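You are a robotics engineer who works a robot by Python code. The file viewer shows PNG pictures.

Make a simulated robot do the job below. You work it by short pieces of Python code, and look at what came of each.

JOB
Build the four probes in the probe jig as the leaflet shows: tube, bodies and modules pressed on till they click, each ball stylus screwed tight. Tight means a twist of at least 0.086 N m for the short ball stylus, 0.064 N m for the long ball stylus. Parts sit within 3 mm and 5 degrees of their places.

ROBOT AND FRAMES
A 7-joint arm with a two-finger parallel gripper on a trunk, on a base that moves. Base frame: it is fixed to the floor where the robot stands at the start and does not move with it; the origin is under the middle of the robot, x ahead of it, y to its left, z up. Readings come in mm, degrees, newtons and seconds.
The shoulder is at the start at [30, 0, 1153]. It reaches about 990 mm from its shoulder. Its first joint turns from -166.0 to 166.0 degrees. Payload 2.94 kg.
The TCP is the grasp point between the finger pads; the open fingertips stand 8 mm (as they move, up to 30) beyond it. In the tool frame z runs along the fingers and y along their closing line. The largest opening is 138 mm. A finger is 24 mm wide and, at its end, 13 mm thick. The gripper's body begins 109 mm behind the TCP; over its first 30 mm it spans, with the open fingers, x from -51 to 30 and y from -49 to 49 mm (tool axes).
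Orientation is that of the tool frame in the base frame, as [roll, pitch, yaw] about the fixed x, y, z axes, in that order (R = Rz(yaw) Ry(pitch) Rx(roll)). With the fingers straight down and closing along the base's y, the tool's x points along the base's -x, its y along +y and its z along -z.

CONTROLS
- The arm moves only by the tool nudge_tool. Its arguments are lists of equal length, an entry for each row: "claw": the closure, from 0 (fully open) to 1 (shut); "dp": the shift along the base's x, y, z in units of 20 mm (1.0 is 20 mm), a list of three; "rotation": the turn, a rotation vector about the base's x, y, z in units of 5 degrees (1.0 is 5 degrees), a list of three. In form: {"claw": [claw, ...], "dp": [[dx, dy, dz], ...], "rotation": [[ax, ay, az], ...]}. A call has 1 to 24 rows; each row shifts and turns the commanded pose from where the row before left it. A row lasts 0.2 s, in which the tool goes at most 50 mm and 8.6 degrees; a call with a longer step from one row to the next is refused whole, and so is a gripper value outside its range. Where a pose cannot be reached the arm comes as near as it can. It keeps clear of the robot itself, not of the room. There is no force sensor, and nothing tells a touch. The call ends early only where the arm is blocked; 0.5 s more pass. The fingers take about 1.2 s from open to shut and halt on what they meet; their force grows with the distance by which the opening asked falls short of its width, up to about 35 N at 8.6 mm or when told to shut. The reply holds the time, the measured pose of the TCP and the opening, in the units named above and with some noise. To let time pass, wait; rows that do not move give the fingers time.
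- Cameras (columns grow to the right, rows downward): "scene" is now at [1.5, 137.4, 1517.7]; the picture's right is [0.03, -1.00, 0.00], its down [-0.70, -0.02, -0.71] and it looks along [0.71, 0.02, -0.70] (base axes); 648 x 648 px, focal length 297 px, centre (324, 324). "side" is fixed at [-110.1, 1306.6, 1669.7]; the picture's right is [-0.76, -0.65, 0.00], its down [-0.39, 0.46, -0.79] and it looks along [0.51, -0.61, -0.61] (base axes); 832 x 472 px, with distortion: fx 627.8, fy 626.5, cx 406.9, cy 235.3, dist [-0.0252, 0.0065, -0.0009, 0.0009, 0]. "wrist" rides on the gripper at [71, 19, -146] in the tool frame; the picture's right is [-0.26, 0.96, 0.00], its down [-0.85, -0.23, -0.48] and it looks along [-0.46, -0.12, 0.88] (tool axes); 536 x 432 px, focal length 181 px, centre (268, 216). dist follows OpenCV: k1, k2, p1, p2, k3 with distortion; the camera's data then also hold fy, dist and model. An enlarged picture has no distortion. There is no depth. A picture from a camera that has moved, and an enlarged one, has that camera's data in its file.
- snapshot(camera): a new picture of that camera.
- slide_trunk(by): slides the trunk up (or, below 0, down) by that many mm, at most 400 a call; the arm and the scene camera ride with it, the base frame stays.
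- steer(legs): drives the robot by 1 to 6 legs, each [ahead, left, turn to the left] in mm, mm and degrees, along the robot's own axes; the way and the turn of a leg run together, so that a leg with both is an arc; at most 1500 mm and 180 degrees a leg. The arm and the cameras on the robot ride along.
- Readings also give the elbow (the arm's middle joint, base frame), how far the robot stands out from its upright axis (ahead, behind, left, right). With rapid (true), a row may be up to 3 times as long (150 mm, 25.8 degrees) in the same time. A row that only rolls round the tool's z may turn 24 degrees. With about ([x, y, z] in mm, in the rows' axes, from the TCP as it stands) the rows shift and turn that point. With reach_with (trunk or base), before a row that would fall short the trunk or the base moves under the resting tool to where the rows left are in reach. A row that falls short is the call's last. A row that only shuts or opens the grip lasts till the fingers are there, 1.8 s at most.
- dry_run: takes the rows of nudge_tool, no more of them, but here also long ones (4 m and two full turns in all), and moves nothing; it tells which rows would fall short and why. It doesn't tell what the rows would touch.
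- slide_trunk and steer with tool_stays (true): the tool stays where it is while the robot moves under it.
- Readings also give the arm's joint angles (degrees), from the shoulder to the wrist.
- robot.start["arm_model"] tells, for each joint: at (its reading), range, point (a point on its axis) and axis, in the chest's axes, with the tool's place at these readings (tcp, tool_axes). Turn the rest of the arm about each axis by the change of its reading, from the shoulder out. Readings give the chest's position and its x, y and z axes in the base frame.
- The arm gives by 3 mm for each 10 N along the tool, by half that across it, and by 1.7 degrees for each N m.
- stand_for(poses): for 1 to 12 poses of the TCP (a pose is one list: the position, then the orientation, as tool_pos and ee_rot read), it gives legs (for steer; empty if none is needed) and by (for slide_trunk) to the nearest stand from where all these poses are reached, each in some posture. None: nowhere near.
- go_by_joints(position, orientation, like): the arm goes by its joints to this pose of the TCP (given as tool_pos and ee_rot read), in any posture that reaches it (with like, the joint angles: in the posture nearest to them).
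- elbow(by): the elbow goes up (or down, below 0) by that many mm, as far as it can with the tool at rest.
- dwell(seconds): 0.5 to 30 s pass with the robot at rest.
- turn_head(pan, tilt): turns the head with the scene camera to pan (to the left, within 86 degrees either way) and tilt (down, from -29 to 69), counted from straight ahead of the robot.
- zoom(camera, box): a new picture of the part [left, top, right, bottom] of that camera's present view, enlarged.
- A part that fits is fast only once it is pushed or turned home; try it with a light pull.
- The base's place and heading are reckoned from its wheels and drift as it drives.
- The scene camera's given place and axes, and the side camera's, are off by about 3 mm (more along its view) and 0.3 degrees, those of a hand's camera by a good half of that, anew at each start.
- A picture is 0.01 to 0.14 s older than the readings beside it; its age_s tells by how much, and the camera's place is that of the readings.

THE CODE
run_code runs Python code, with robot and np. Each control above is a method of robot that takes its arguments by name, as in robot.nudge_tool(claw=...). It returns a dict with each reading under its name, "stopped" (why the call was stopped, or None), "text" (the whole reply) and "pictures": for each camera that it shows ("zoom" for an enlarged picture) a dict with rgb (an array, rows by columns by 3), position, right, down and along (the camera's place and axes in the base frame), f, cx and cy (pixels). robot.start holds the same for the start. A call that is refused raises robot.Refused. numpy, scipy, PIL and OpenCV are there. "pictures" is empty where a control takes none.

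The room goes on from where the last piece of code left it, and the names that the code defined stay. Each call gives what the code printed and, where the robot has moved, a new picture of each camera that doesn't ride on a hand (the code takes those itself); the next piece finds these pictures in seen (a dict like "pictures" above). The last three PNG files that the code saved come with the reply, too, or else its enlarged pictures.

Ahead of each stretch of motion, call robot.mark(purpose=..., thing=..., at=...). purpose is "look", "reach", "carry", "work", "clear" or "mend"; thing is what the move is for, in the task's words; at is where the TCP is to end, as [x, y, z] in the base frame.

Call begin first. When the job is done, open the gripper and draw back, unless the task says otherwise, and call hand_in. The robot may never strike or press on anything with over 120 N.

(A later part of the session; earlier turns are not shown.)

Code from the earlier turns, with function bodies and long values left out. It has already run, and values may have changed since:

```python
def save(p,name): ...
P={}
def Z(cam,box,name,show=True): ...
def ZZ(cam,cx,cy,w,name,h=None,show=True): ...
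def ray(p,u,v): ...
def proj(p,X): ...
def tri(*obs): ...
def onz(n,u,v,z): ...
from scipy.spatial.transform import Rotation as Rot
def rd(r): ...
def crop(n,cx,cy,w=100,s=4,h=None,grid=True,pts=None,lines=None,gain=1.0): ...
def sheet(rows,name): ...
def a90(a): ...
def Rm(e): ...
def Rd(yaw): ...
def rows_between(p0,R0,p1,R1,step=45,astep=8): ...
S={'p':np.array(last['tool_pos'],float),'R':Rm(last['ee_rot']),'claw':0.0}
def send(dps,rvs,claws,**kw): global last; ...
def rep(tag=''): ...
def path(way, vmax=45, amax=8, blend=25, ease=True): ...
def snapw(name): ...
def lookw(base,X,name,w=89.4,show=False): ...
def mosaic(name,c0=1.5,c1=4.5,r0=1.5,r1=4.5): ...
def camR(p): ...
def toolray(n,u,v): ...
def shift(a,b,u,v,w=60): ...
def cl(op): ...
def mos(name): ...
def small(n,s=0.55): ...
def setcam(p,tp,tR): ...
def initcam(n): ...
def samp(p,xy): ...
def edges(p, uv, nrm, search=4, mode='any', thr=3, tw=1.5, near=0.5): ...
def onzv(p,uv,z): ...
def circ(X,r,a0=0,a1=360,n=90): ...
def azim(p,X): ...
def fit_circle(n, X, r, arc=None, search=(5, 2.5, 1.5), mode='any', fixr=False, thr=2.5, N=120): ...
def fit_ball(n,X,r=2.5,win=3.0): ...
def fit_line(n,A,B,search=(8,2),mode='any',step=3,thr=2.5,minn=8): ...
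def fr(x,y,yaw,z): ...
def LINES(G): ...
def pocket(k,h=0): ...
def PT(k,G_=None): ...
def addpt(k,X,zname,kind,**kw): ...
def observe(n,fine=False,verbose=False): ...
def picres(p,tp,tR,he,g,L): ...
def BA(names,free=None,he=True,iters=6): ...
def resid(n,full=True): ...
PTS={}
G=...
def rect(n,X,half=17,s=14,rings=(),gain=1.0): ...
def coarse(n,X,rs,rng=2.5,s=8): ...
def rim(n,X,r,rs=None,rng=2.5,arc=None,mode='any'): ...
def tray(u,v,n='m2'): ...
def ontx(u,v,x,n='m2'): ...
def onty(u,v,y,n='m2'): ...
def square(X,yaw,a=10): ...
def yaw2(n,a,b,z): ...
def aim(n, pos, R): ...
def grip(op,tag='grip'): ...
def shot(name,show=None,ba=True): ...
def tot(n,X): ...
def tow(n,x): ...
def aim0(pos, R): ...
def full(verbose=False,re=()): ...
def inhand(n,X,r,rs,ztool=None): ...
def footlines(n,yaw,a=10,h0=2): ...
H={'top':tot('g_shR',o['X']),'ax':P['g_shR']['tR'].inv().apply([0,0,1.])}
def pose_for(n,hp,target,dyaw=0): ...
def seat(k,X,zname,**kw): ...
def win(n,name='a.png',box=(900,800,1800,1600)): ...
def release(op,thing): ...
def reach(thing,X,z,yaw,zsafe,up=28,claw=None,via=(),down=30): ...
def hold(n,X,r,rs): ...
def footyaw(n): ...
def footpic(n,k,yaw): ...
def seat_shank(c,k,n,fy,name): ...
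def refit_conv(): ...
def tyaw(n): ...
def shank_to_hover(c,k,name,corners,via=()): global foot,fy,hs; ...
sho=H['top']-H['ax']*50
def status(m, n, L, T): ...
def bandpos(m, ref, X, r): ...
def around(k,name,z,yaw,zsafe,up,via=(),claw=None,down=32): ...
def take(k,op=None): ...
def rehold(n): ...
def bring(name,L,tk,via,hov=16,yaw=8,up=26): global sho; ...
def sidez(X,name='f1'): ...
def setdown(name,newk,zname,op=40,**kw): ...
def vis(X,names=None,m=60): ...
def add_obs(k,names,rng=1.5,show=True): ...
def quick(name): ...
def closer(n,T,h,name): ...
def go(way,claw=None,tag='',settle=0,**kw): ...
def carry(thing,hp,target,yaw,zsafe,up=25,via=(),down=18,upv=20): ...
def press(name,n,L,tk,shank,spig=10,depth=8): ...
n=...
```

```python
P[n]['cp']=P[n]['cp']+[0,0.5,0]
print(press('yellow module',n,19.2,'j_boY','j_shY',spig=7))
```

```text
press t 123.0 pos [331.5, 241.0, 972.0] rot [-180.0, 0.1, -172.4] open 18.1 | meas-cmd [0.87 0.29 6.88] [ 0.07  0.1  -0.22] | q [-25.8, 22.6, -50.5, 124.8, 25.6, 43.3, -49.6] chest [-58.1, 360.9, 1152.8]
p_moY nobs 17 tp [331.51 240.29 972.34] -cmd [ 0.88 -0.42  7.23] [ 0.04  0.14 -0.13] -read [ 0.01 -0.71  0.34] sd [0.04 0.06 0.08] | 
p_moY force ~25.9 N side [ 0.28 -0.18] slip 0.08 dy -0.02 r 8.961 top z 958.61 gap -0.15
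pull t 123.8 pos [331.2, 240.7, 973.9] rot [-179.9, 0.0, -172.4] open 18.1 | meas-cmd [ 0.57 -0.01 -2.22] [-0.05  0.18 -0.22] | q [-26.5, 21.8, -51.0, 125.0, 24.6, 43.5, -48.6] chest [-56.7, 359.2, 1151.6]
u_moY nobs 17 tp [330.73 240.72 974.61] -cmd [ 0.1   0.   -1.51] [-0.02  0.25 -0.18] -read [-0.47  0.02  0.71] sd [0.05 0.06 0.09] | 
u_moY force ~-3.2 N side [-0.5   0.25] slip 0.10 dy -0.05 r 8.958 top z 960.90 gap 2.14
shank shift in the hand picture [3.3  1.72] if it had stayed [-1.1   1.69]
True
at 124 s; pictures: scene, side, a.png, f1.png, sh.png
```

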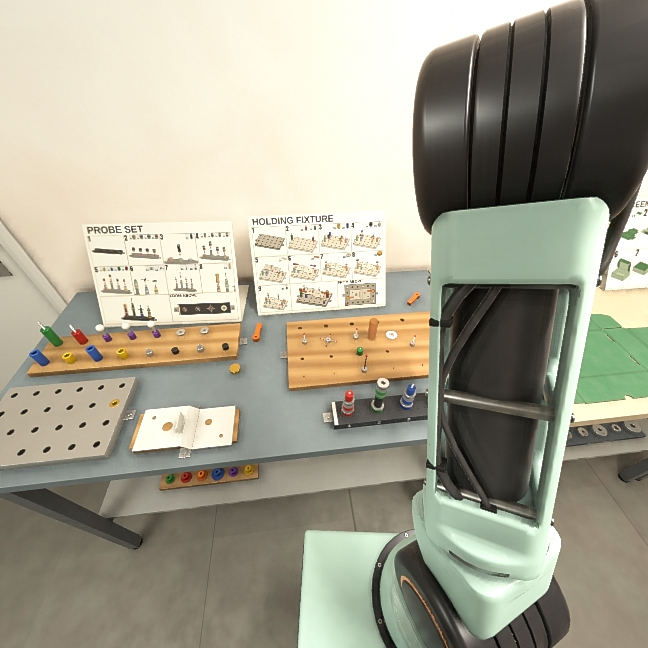

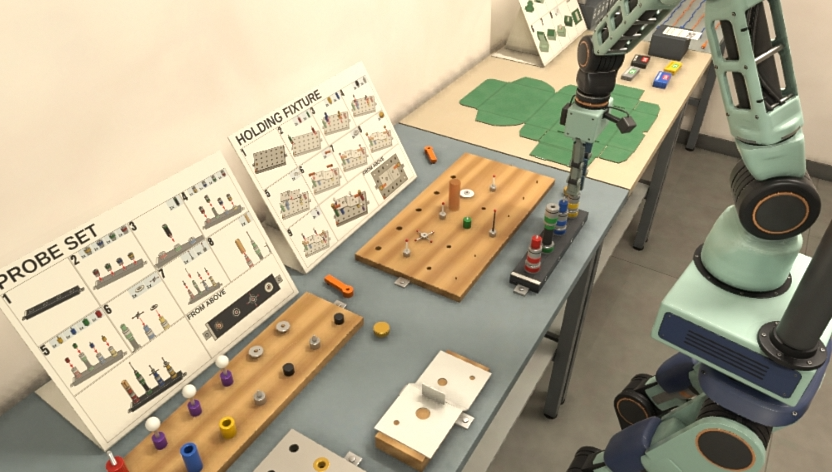

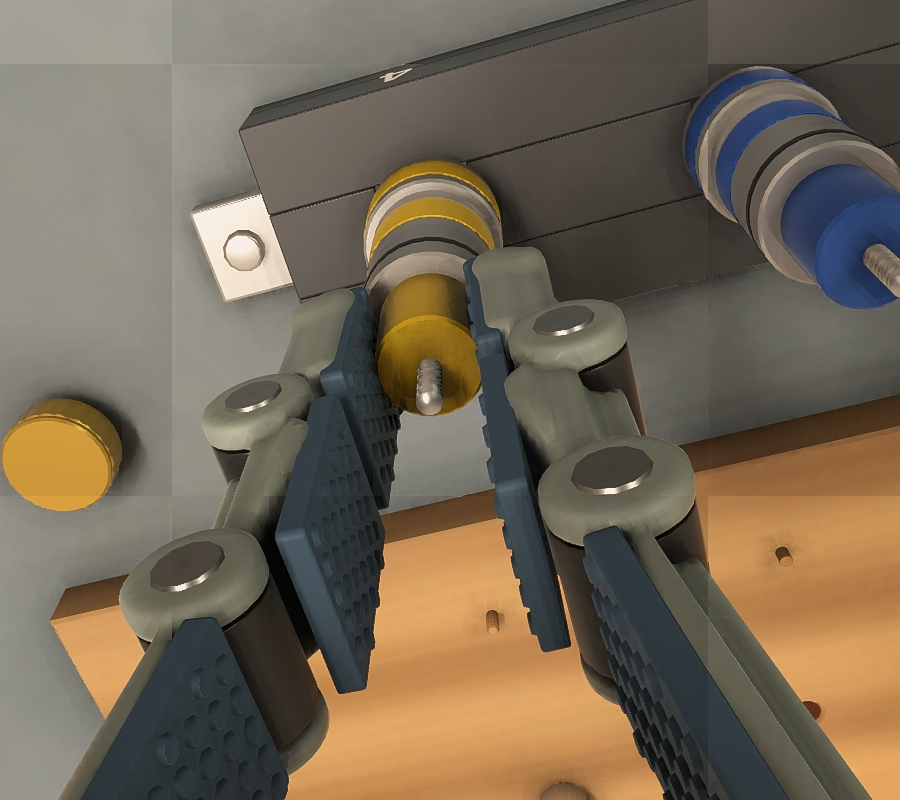

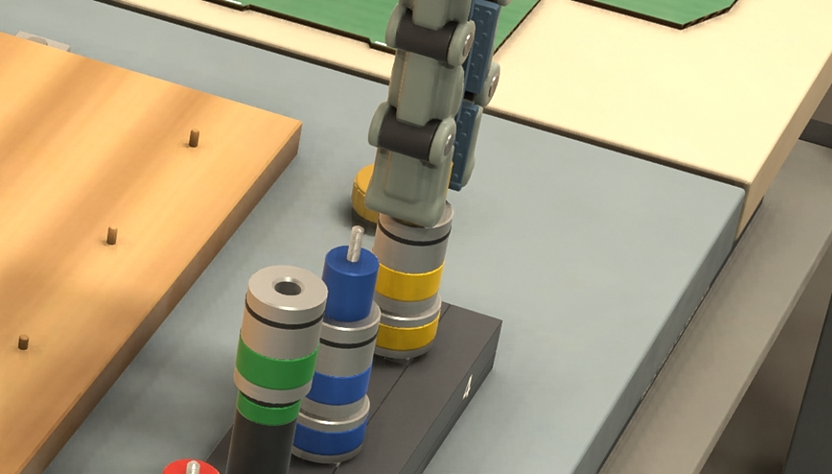

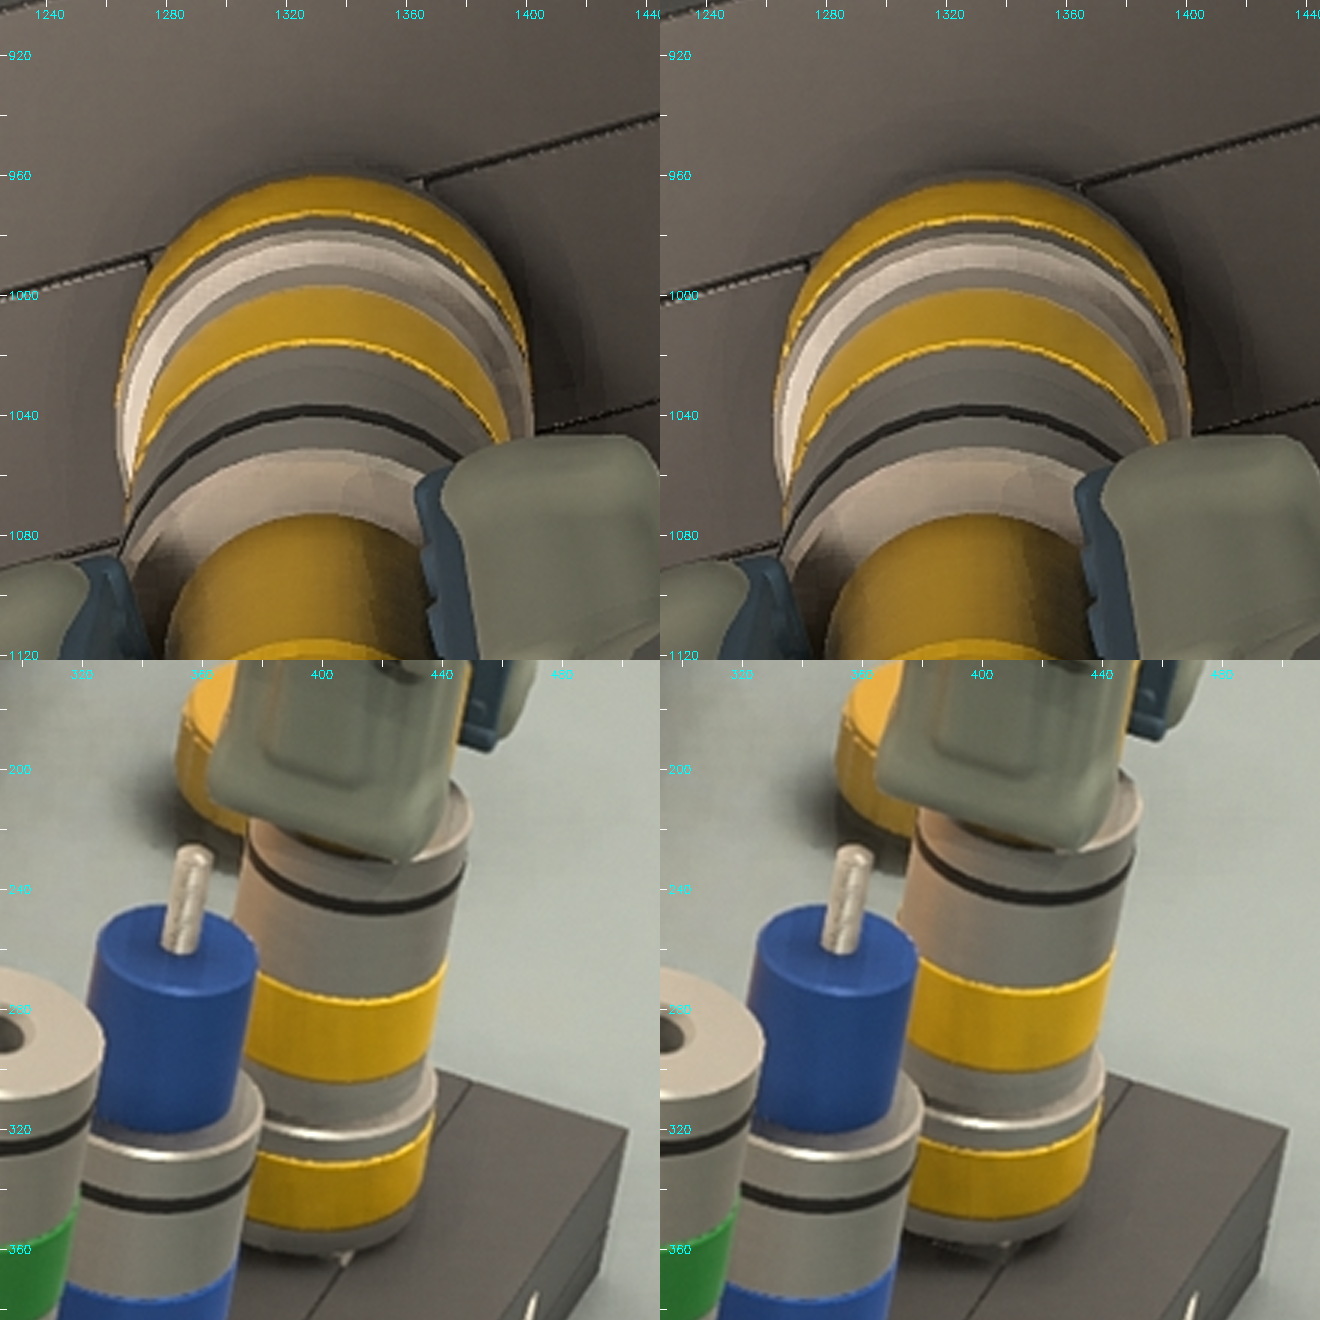

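```python
setdown('yellow module','j_moY','z_jmo',op=34)
n=around('moG','green module',909,8,0,36,via=[[362,250,1011],[470,385,985]],down=48)
assert abs(tot(n,PT('moG'))[1])<0.9
take('moG')
n=bring('green module to the green body',19.2,'j_boG',[[478,408,980],[450,402,1015],[345,384,1056]],hov=12,up=22)
```

```text
down t 124.2 pos [332.0, 240.1, 972.1] rot [-179.9, -0.1, -172.3] open 18.1 | meas-cmd [ 1.37 -0.61 -0.82] [-0.06  0.28 -0.12] | q [-26.1, 22.2, -50.6, 125.1, 25.0, 43.3, -49.0] chest [-56.6, 359.3, 1151.9]
release t 124.7 pos [332.1, 240.2, 972.2] rot [-179.9, -0.1, -172.3] open 34.4 | meas-cmd [ 1.47 -0.51 -0.72] [-0.06  0.28 -0.12] | q [-26.1, 22.2, -50.6, 125.0, 25.0, 43.3, -49.0] chest [-56.7, 359.3, 1151.9]
reach t 127.7 pos [484.4, 409.0, 909.0] rot [-179.9, -0.1, -172.3] open 34.4 | meas-cmd [ 0.7  -0.   -1.01] [ 0.    0.21 -0.11] | q [-34.1, 45.3, -39.4, 98.6, 36.1, 49.7, -29.1] chest [-56.7, 359.4, 1151.2]
o_moG nobs 16 tp [484.37 408.54 909.04] -cmd [ 0.67 -0.47 -0.97] [ 0.07  0.32 -0.12] -read [-0.03 -0.46  0.04] sd [0.02 0.02 0.02] | 
o_moG nobs 16 tp [484.37 408.56 909.01] -cmd [ 0.67 -0.44 -1.  ] [ 0.07  0.31 -0.12] -read [-0.03 -0.44  0.01] sd [0.09 0.09 0.09] | bF(0.1,-0.1) bR(1.0,0.6) bB(-0.3,0.2) bLf(-0.3,0.4) jB(-0.9,-1.0) sB(0.1,0.4) stA(0.2,0.2) stB(0.1,-0.0) stC(-0.1,-0.2) stL(0.0,-0.1) sb1(0.1,0.5) sb2(-0.4,0.2) sb3(-0.2,-0.0) sb4(0.2,0.1) disc(-0.0,0.2) moG(-0.1,0.1)
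[484.03 408.48 895.67] in tool [ 0.31 -0.03 13.34]
grip t 128.5 pos [484.4, 409.2, 909.0] rot [-179.9, -0.1, -172.3] open 18.0 | meas-cmd [ 0.7   0.2  -1.01] [ 0.    0.21 -0.11] | q [-34.1, 45.3, -39.4, 98.6, 36.1, 49.7, -29.1] chest [-56.7, 359.3, 1151.2]
g_moG nobs 15 tp [484.45 408.77 908.95] -cmd [ 0.75 -0.23 -1.06] [ 0.06  0.29 -0.11] -read [ 0.05 -0.43 -0.05] sd [0.02 0.02 0.02] | 
g_moG rim r 8.974 0.68 tool [ 0.42  0.11 13.3 ]
moved by [-0.03  0.32  0.  ]
carry t 131.1 pos [311.8, 379.5, 1033.0] rot [-180.0, 0.1, -171.8] open 18.0 | meas-cmd [-0.54  0.2  -1.61] [ 0.09 -0.02  0.31] | q [-59.6, 5.7, -58.5, 128.1, 6.5, 49.1, -11.4] chest [-56.7, 359.3, 1151.8]
h_moG nobs 19 tp [ 312.46  379.02 1033.97] -cmd [ 0.12 -0.29 -0.64] [0.17 0.04 0.28] -read [ 0.66 -0.48  0.97] sd [0.07 0.08 0.12] | 
h_moG nobs 19 tp [ 312.44  379.05 1033.92] -cmd [ 0.1  -0.25 -0.68] [0.17 0.03 0.28] -read [ 0.64 -0.45  0.92] sd [0.11 0.14 0.15] | bF(0.0,-0.3) bR(-0.2,-0.2) bB(0.2,0.3) bLf(0.5,0.3) jF(0.5,-0.0) jB(0.7,0.5) jR(-0.1,-0.2) sF(-0.0,-0.0) sB(0.1,-0.2) w1(-0.0,-0.0) w2(-0.1,-0.0) stB(0.1,0.0) stC(0.1,-0.0) sb3(-0.0,-0.0) sb4(-0.1,-0.0) disc(-0.1,-0.3) j_moR(0.1,0.1) j_moB(-0.1,0.2) j_moY(0.0,-0.0)
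g_moG rim r 8.974 0.68 tool [ 0.42  0.11 13.29]
h_moG rim r 8.949 0.61 tool [ 0.49  0.13 13.29]
shoulder [ 312.09  379.17 1001.43] target [311.66 378.71 989.67] off [ 0.42  0.46 11.76]
at 131 s; pictures: scene, side, a.png
```

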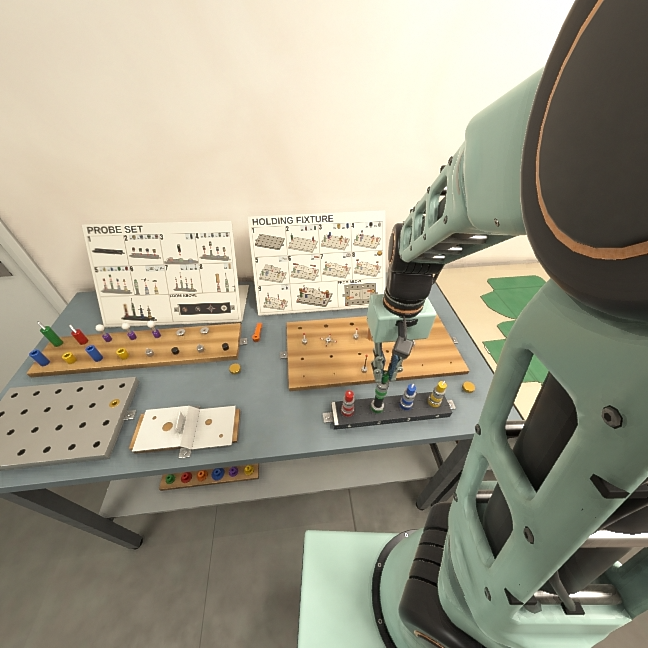

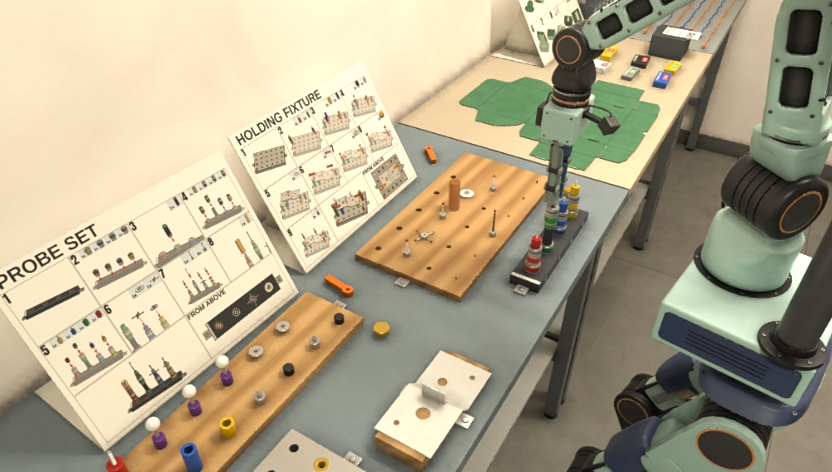

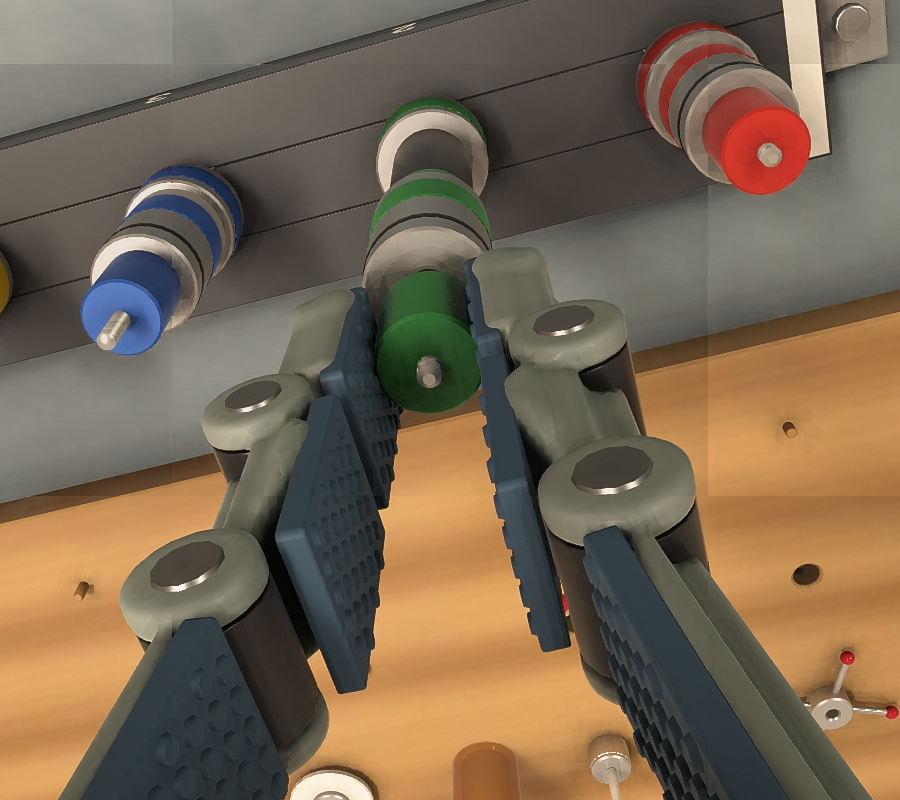

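```python
P[n]['cp']=P[n]['cp']+[0,0.2,0]
print(press('green module',n,19.2,'j_boG','j_shG',spig=7))
```

```text
press t 132.8 pos [313.3, 378.8, 1020.7] rot [179.9, 0.2, -171.8] open 18.0 | meas-cmd [ 1.26 -0.33  5.86] [ 0.35 -0.32  0.31] | q [-57.6, 8.4, -57.5, 128.7, 9.9, 47.1, -14.7] chest [-57.3, 357.5, 1153.8]
p_moG nobs 19 tp [ 313.26  378.82 1021.67] -cmd [ 1.22 -0.3   6.83] [ 0.4  -0.29  0.25] -read [-0.04  0.02  0.97] sd [0.06 0.07 0.09] | 
p_moG force ~25.0 N side [1.12 0.15] slip 0.38 dy -0.03 r 8.931 top z 1008.76 gap -0.11
pull t 133.4 pos [313.7, 378.5, 1024.4] rot [-180.0, 0.1, -171.8] open 18.0 | meas-cmd [ 1.66 -0.63 -1.44] [ 0.24 -0.24  0.31] | q [-58.3, 7.3, -57.7, 128.8, 8.4, 47.5, -13.2] chest [-57.6, 359.7, 1153.2]
u_moG nobs 19 tp [ 312.68  378.96 1024.4 ] -cmd [ 0.64 -0.17 -1.45] [ 0.3  -0.23  0.31] -read [-1.02  0.46 -0.  ] sd [0.06 0.08 0.09] | 
u_moG force ~-2.5 N side [0.54 0.28] slip 0.46 dy -0.02 r 8.942 top z 1011.57 gap 2.70
shank shift in the hand picture [ 2.24 -0.37] if it had stayed [0.83 0.46]
True
at 133 s; pictures: scene, side, a.png, f1.png, sh.png
```

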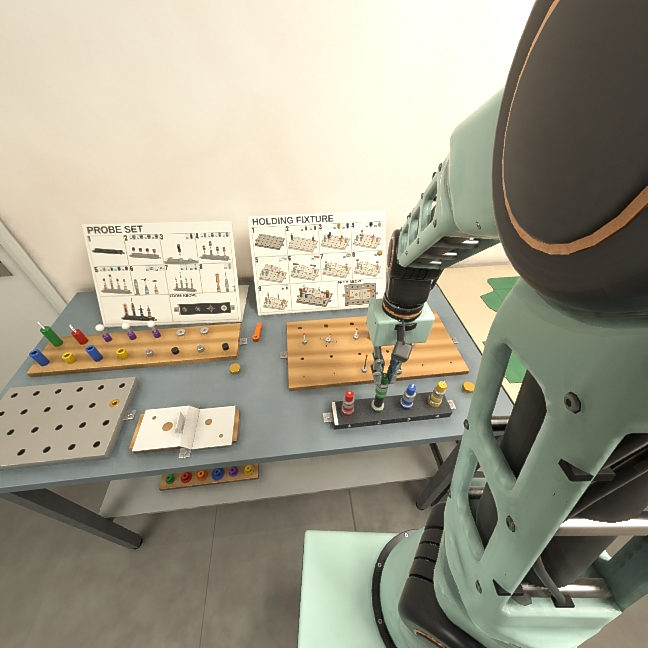

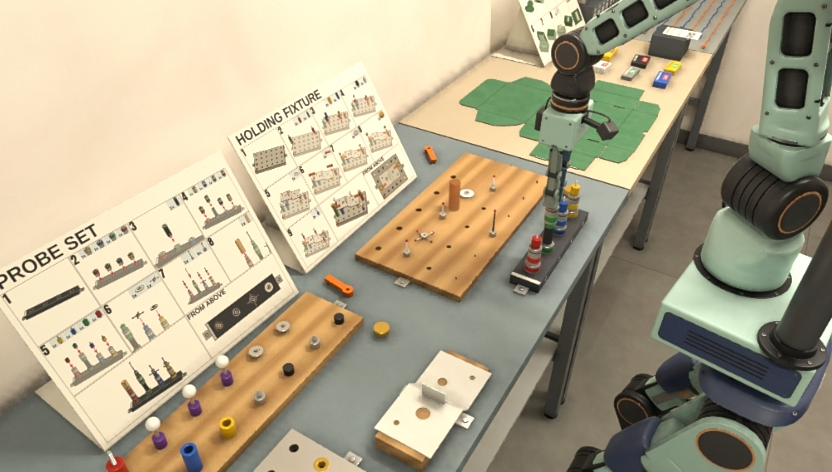

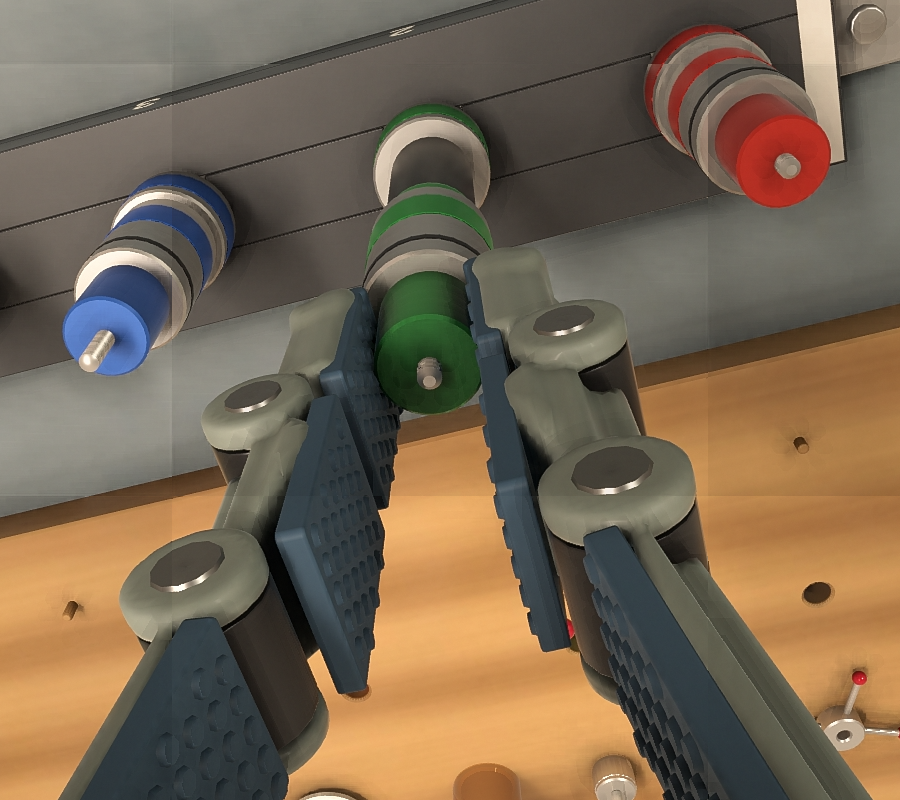

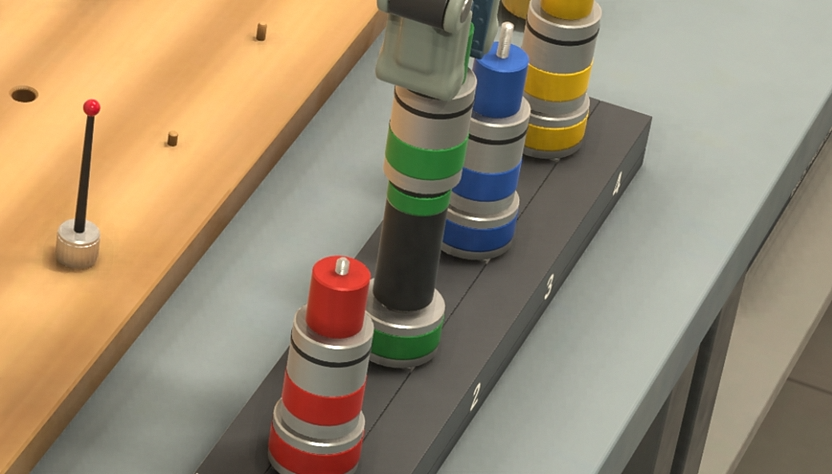

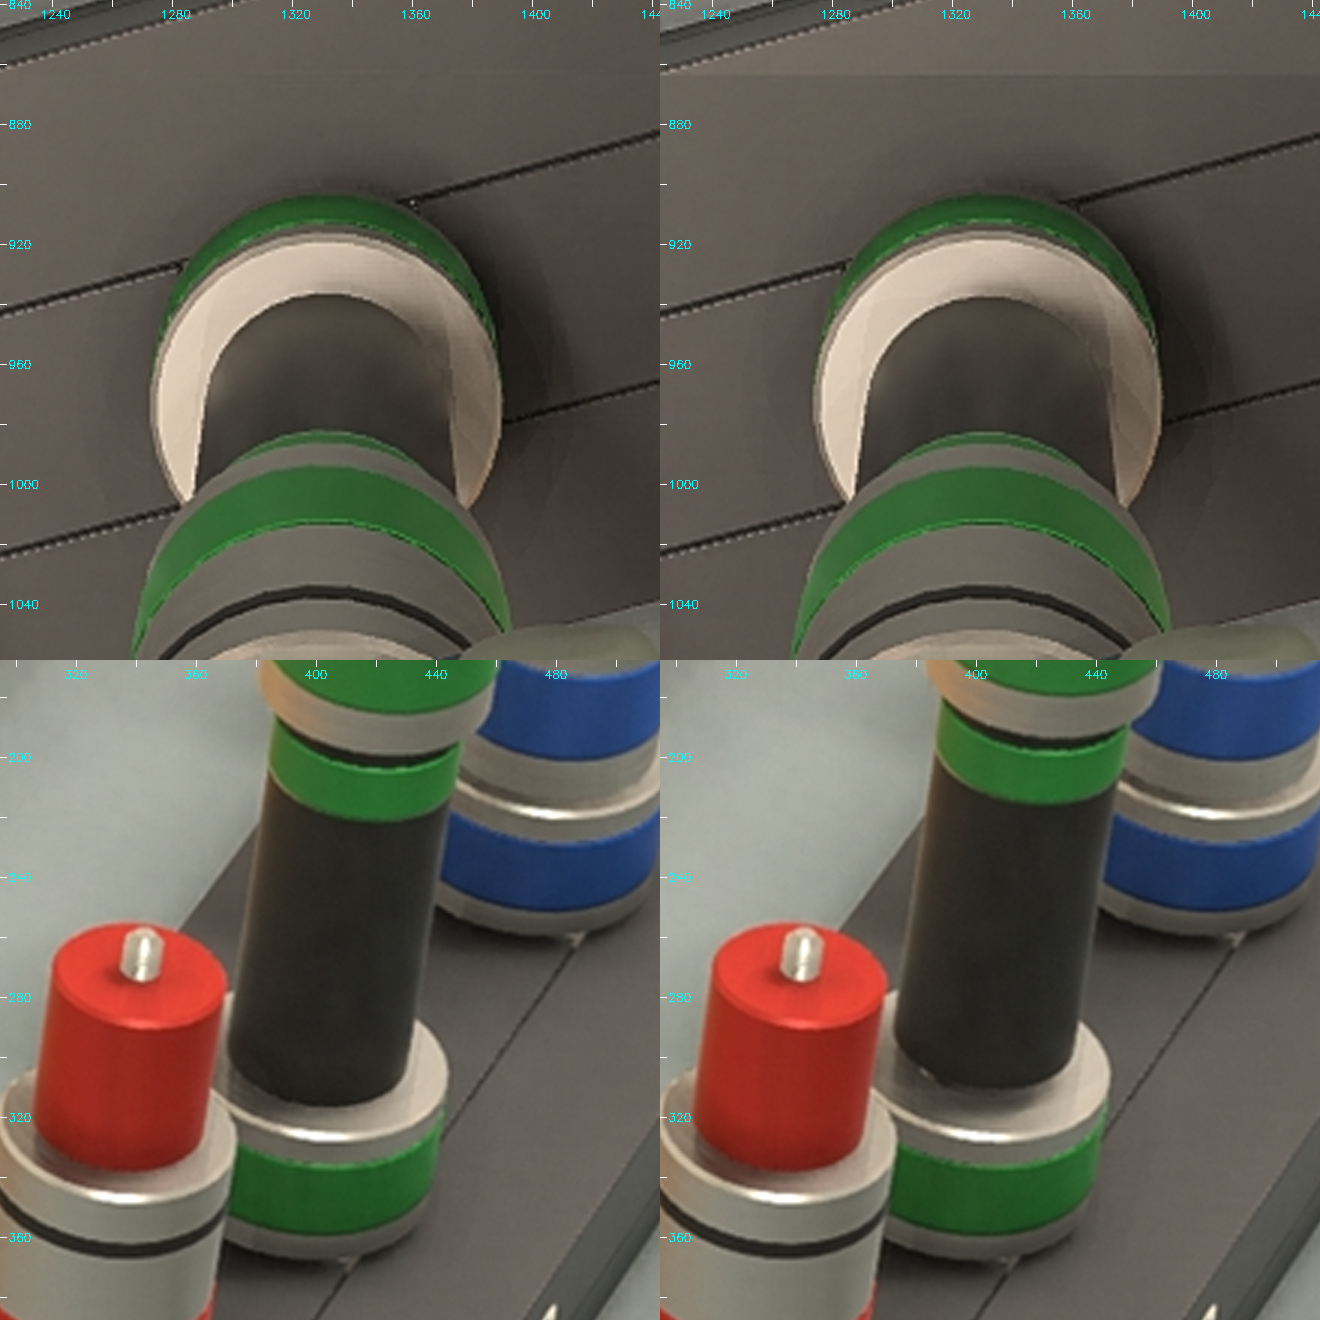

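```python
robot.mark(purpose='mend',thing='lift the tube clear of the green shank',at=[312.2,378.8,1035.5])
go([(S['p']+[-0.3,0,9],None,5),(S['p']+[-0.3,0,11],None,1.5)],tag='lift')
n='l_tube';shot(n);win(n);inhand(n,tow(n,H['top']),H['r'],H['rs'])
top=tow(n,H['top']);print('module rim',top)
def arc(n,X,r,a=65,search=(5,2,1.3),mode='any',fixr=True):
    o=fit_circle(n,X,r,arc=(-a,a),search=search,mode=mode,fixr=fixr,N=200,thr=2)
    print('  arc',np.round(o['X'],2),'r %.2f frac %.2f rms %.2f'%(o['r'],o['frac'],o['rms']));return o
zb=top[2]-19.2-38-50+0.8
print('tube bottom');ob=arc(n,[311.6,378.8,zb],10,70,mode='+')
print('shank top');osh=arc(n,[311.3,379,G['z_jsh']],14,85,search=(3,1.5),mode='-');print(pocket(2))
u,v=proj(P[n],ob['X'])
sheet([[crop(n,u,v,170,6,gain=1.3,pts=np.vstack([ob['m'][::3],osh['m'][::3]]))]],'sh.png')
sidez(PT('j_shG')+[0,0,25]);ZZ('scene',380,398,108,'f2')
```

```text
lift t 134.8 pos [311.4, 379.3, 1035.7] rot [-180.0, 0.1, -171.8] open 18.0 | meas-cmd [-0.34  0.17 -1.14] [ 0.24 -0.24  0.31] | q [-59.3, 5.0, -58.0, 128.0, 5.7, 49.4, -10.6] chest [-57.6, 359.7, 1153.5]
l_tube nobs 19 tp [ 312.04  378.57 1036.25] -cmd [ 0.3  -0.56 -0.59] [ 0.3  -0.2   0.27] -read [ 0.64 -0.73  0.55] sd [0.06 0.08 0.09] | 
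l_tube rim r 8.941 0.62 tool [ 0.22  0.08 13.29]
module rim [ 311.62  378.64 1022.96]
tube bottom
  arc [310.7  378.42 916.56] r 10.00 frac 1.00 rms 0.12
shank top
  arc [311.13 379.24 901.4 ] r 14.00 frac 0.84 rms 0.35
[311.36 378.86 882.37]
at 135 s; pictures: scene, side, sh.png, f1.png, f2.png
```

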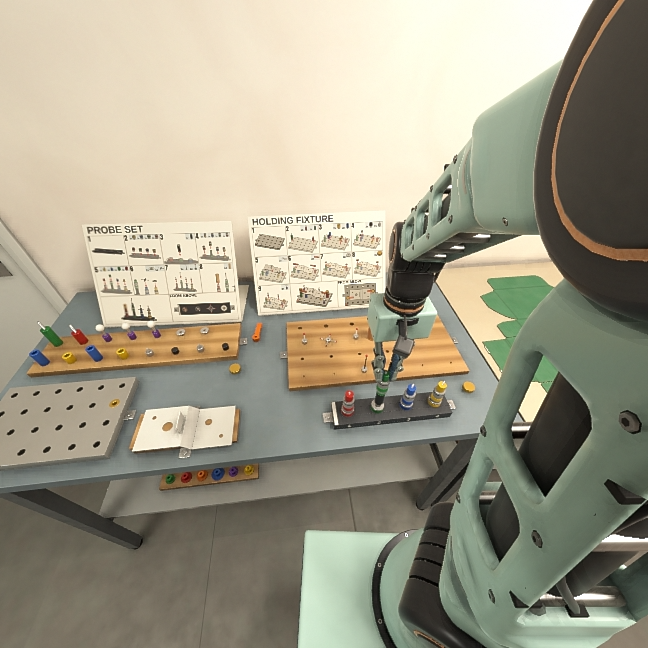

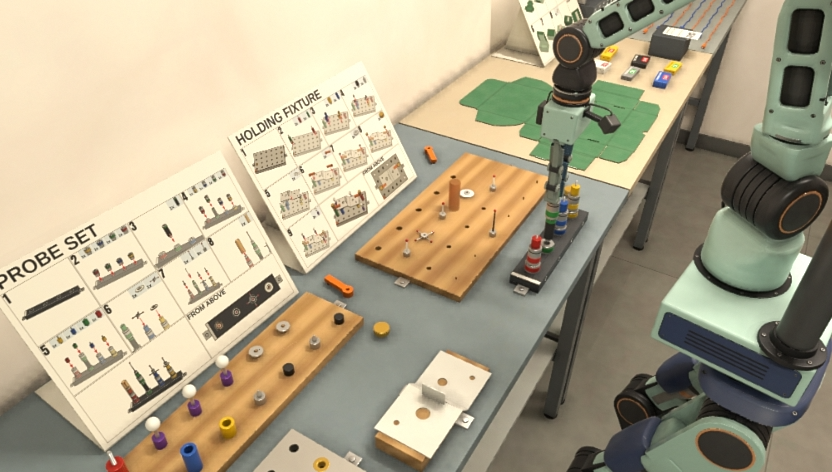

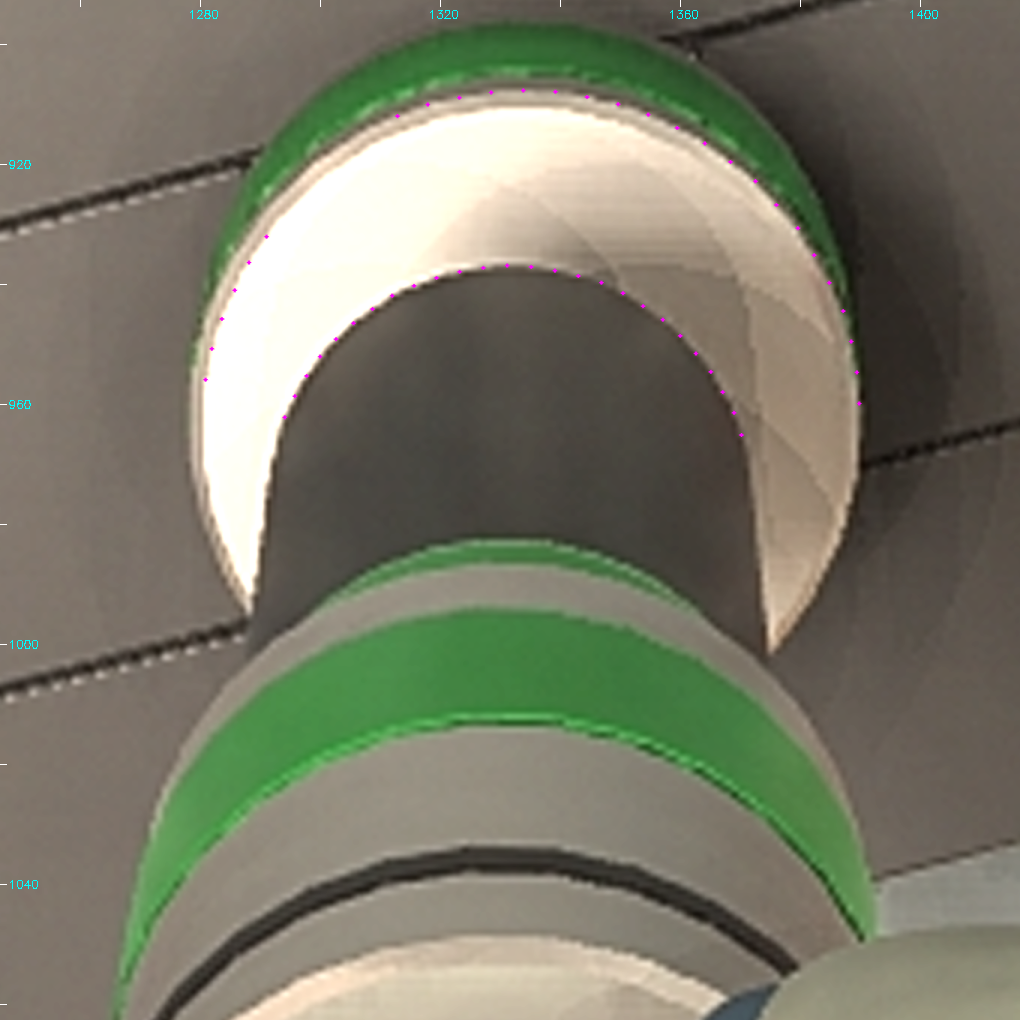

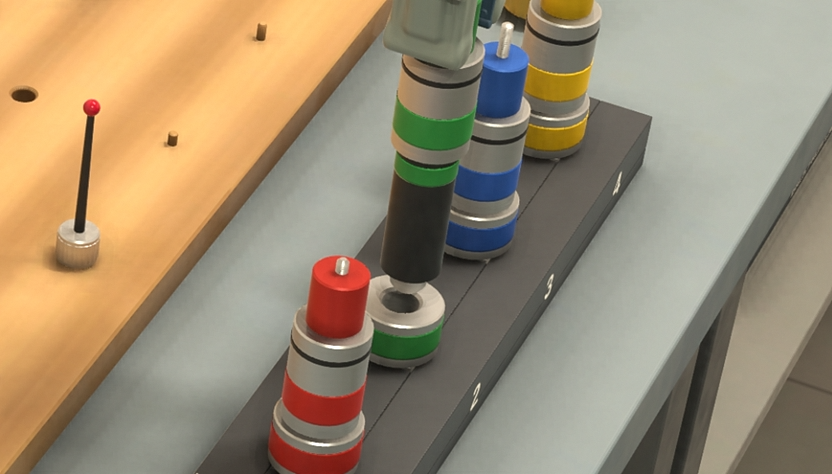

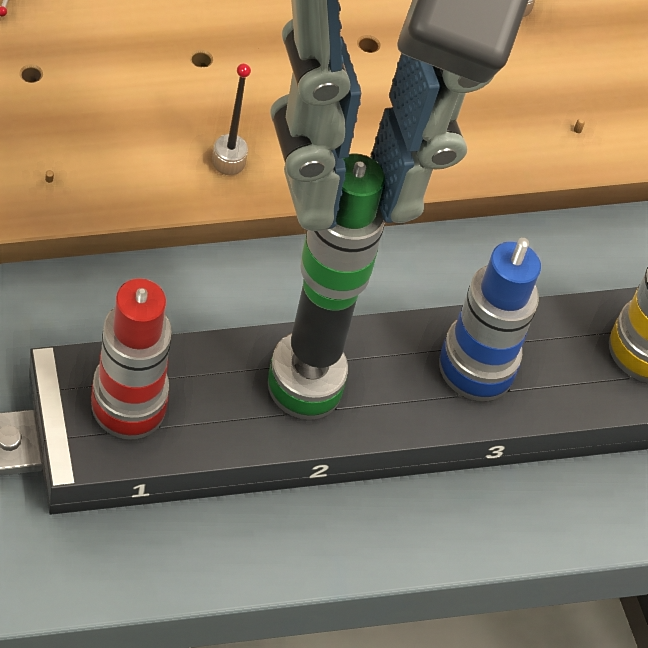

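```python
H['top']=np.array([0.3,0.09,13.1])
top=tow(n,H['top']);ax=top-ob['X'];ax/=np.linalg.norm(ax);H['ax']=P[n]['tR'].inv().apply(ax);print(ax)
LG=19.1+38+50
sho=H['top']-H['ax']*LG
T=np.array([311.3,378.95,G['z_jsh']]);print(tow(n,sho)-T)
a=aim(n,*pose_for(n,sho,T+[0,0,11.5]));b=aim(n,*pose_for(n,sho,T+[0,0,2]));c=aim(n,*pose_for(n,sho,T+[0,0,-3]))
robot.mark(purpose='mend',thing='press the tube home again',at=(b[0]+[0,0,-2]).round(1).tolist())
go([(*a,2),(*b,3.5),(*c,2)],tag='press')
m='r1_tube';shot(m);status(m,n,LG,T)
def greenarcs(m):
    top=tow(m,H['top']);print('module rim',top)
    o=arc(m,[311.4,378.8,top[2]-LG+0.8],10,70,mode='+');return o
greenarcs(m);P['sp']=sidez(PT('j_shG')+[0,0,25])
```

```text
[0.01 0.   1.  ]
[-0.6  -0.53 14.66]
press t 136.6 pos [312.7, 378.7, 1021.5] rot [179.9, 0.2, -171.9] open 18.0 | meas-cmd [ 1.53 -0.72  2.31] [0.24 0.24 0.21] | q [-57.4, 7.7, -57.0, 129.0, 9.0, 47.0, -13.8] chest [-57.3, 359.0, 1152.6]
r1_tube nobs 19 tp [ 312.11  378.94 1021.77] -cmd [ 0.95 -0.49  2.58] [0.24 0.3  0.25] -read [-0.59  0.24  0.27] sd [0.06 0.07 0.09] | 
r1_tube force ~10.6 N side [0.65 0.08] slip -0.07 dy 0.02 r 8.915 top z 1008.61 gap 0.11
module rim [ 311.83  379.01 1008.67]
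  arc [310.99 379.01 902.37] r 10.00 frac 0.88 rms 0.10
at 137 s; pictures: scene, side, f1.png
```

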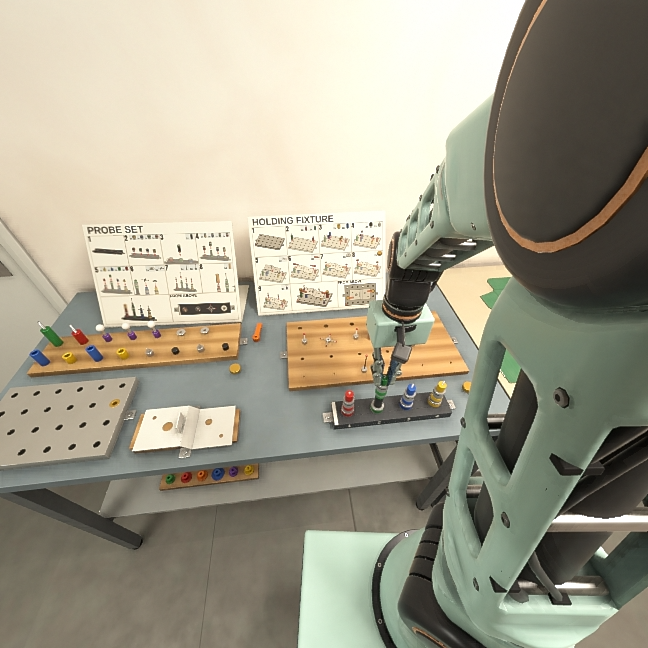

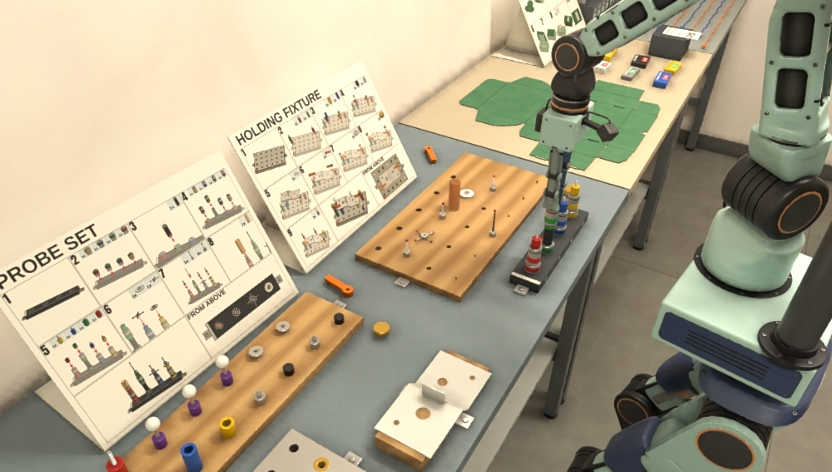

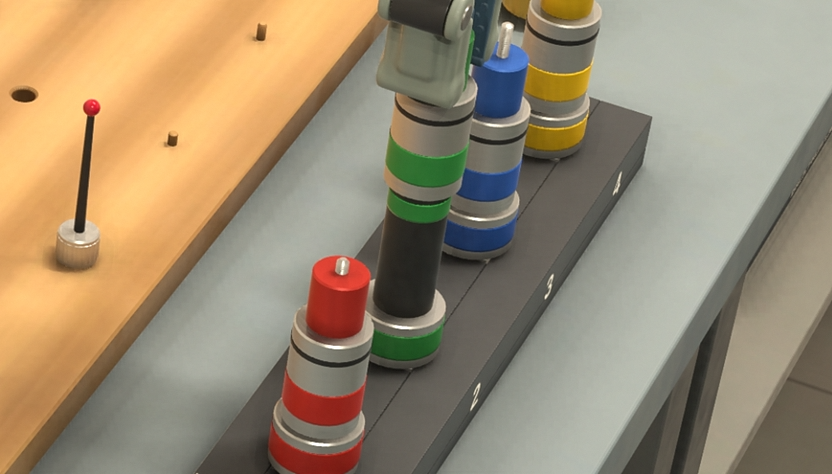

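```python
go([(S['p']+[-0.2,0,-7.5],None,2.5)],tag='press')
m='r2_tube';shot(m);status(m,n,LG,T);greenarcs(m);sidez(PT('j_shG')+[0,0,25])
print('side shifts: body',shift('sp','f1',425,165,22),'tube band',shift('sp','f1',418,210,14),'shank',shift('sp','f1',410,345,16))
```

```text
press t 137.8 pos [313.3, 377.7, 1019.8] rot [180.0, 0.4, -171.8] open 18.0 | meas-cmd [ 2.33 -1.72  8.11] [0.17 0.03 0.31] | q [-56.8, 8.3, -56.7, 129.2, 9.9, 46.4, -14.7] chest [-58.4, 359.7, 1152.5]
r2_tube nobs 19 tp [ 312.64  378.73 1019.15] -cmd [ 1.68 -0.69  7.46] [0.33 0.11 0.24] -read [-0.66  1.03 -0.65] sd [0.06 0.07 0.08] | 
r2_tube force ~26.8 N side [ 1.38 -0.13] slip 2.12 dy -0.38 r 8.953 top z 1008.17 gap -0.33
module rim [ 312.41  378.83 1006.05]
  arc [311.75 378.88 899.75] r 10.00 frac 0.95 rms 0.11
side shifts: body [-1.87 -0.91] tube band [-2.76 -0.9 ] shank [-0.24 -0.08]
at 138 s; pictures: scene, side, f1.png
```

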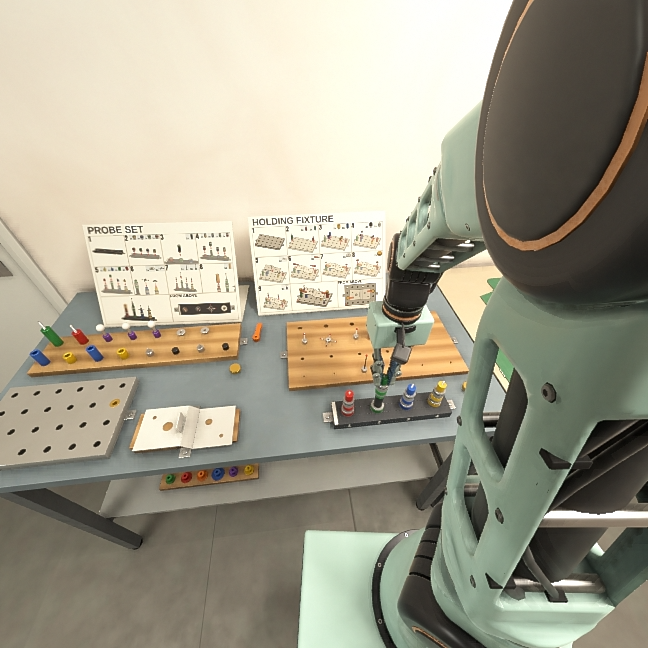

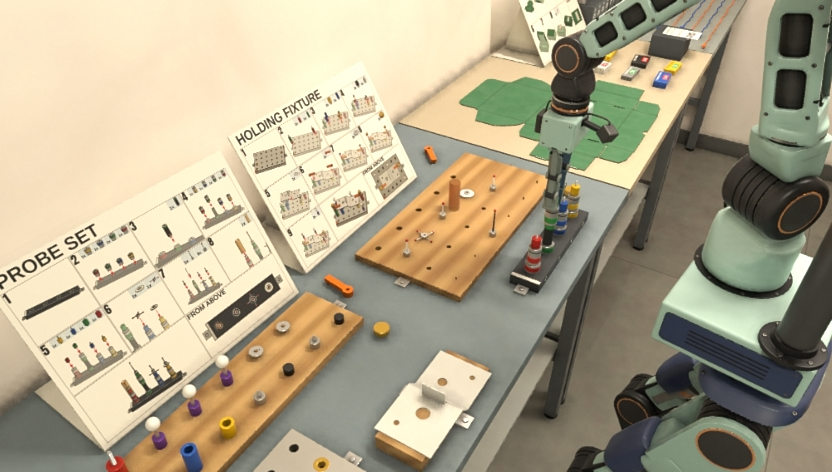

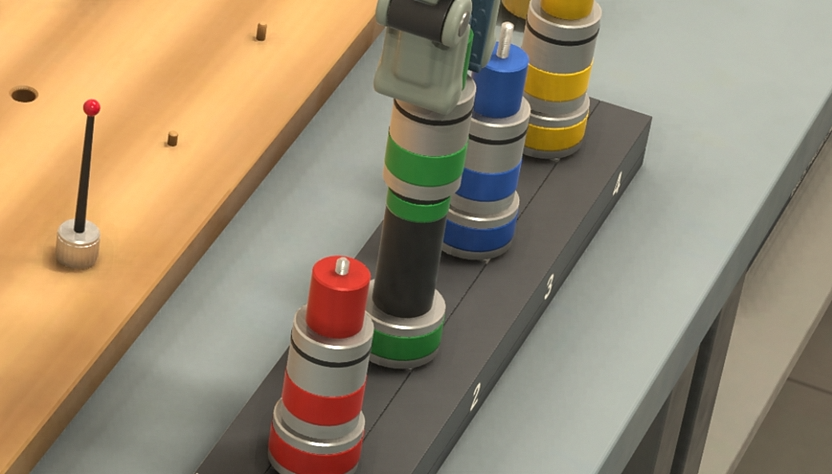

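```python
H['top']=H['top']+[0,0,-2.6]
o=inhand('r2_tube',tow('r2_tube',H['top']),9,[9]);H['top']=tot('r2_tube',o['X']);print(H['top'],o['X'])
robot.mark(purpose='work',thing='light pull on the green module and tube',at=[311.7,378.9,1022])
go([(S['p']+[-0.4,0.1,7.8],None,3)],tag='relax',settle=1)
m='r3_tube';shot(m);status(m,n,LG,T);greenarcs(m);P['sp']=sidez(PT('j_shG')+[0,0,25]);win(m)
```

```text
r2_tube rim r 8.901 0.67 tool [ 0.42  0.09 10.5 ]
[ 0.42  0.09 10.5 ] [ 312.27  378.8  1008.65]
relax t 139.0 pos [311.4, 378.4, 1019.3] rot [-179.9, 0.4, -171.8] open 18.0 | meas-cmd [ 0.83 -1.12 -0.19] [0.07 0.02 0.31] | q [-57.4, 7.4, -56.8, 129.6, 8.7, 46.2, -13.4] chest [-56.9, 360.0, 1152.8]
r3_tube nobs 19 tp [ 311.54  378.81 1019.31] -cmd [ 0.97 -0.71 -0.19] [0.21 0.02 0.23] -read [0.14 0.41 0.01] sd [0.06 0.07 0.09] | 
r3_tube force ~1.3 N side [ 0.67 -0.15] slip 0.00 dy -0.00 r 8.905 top z 1008.81 gap 0.31
module rim [ 311.18  378.86 1008.8 ]
  arc [310.81 378.93 902.5 ] r 10.00 frac 0.87 rms 0.10
at 139 s; pictures: scene, side, f1.png, a.png
```

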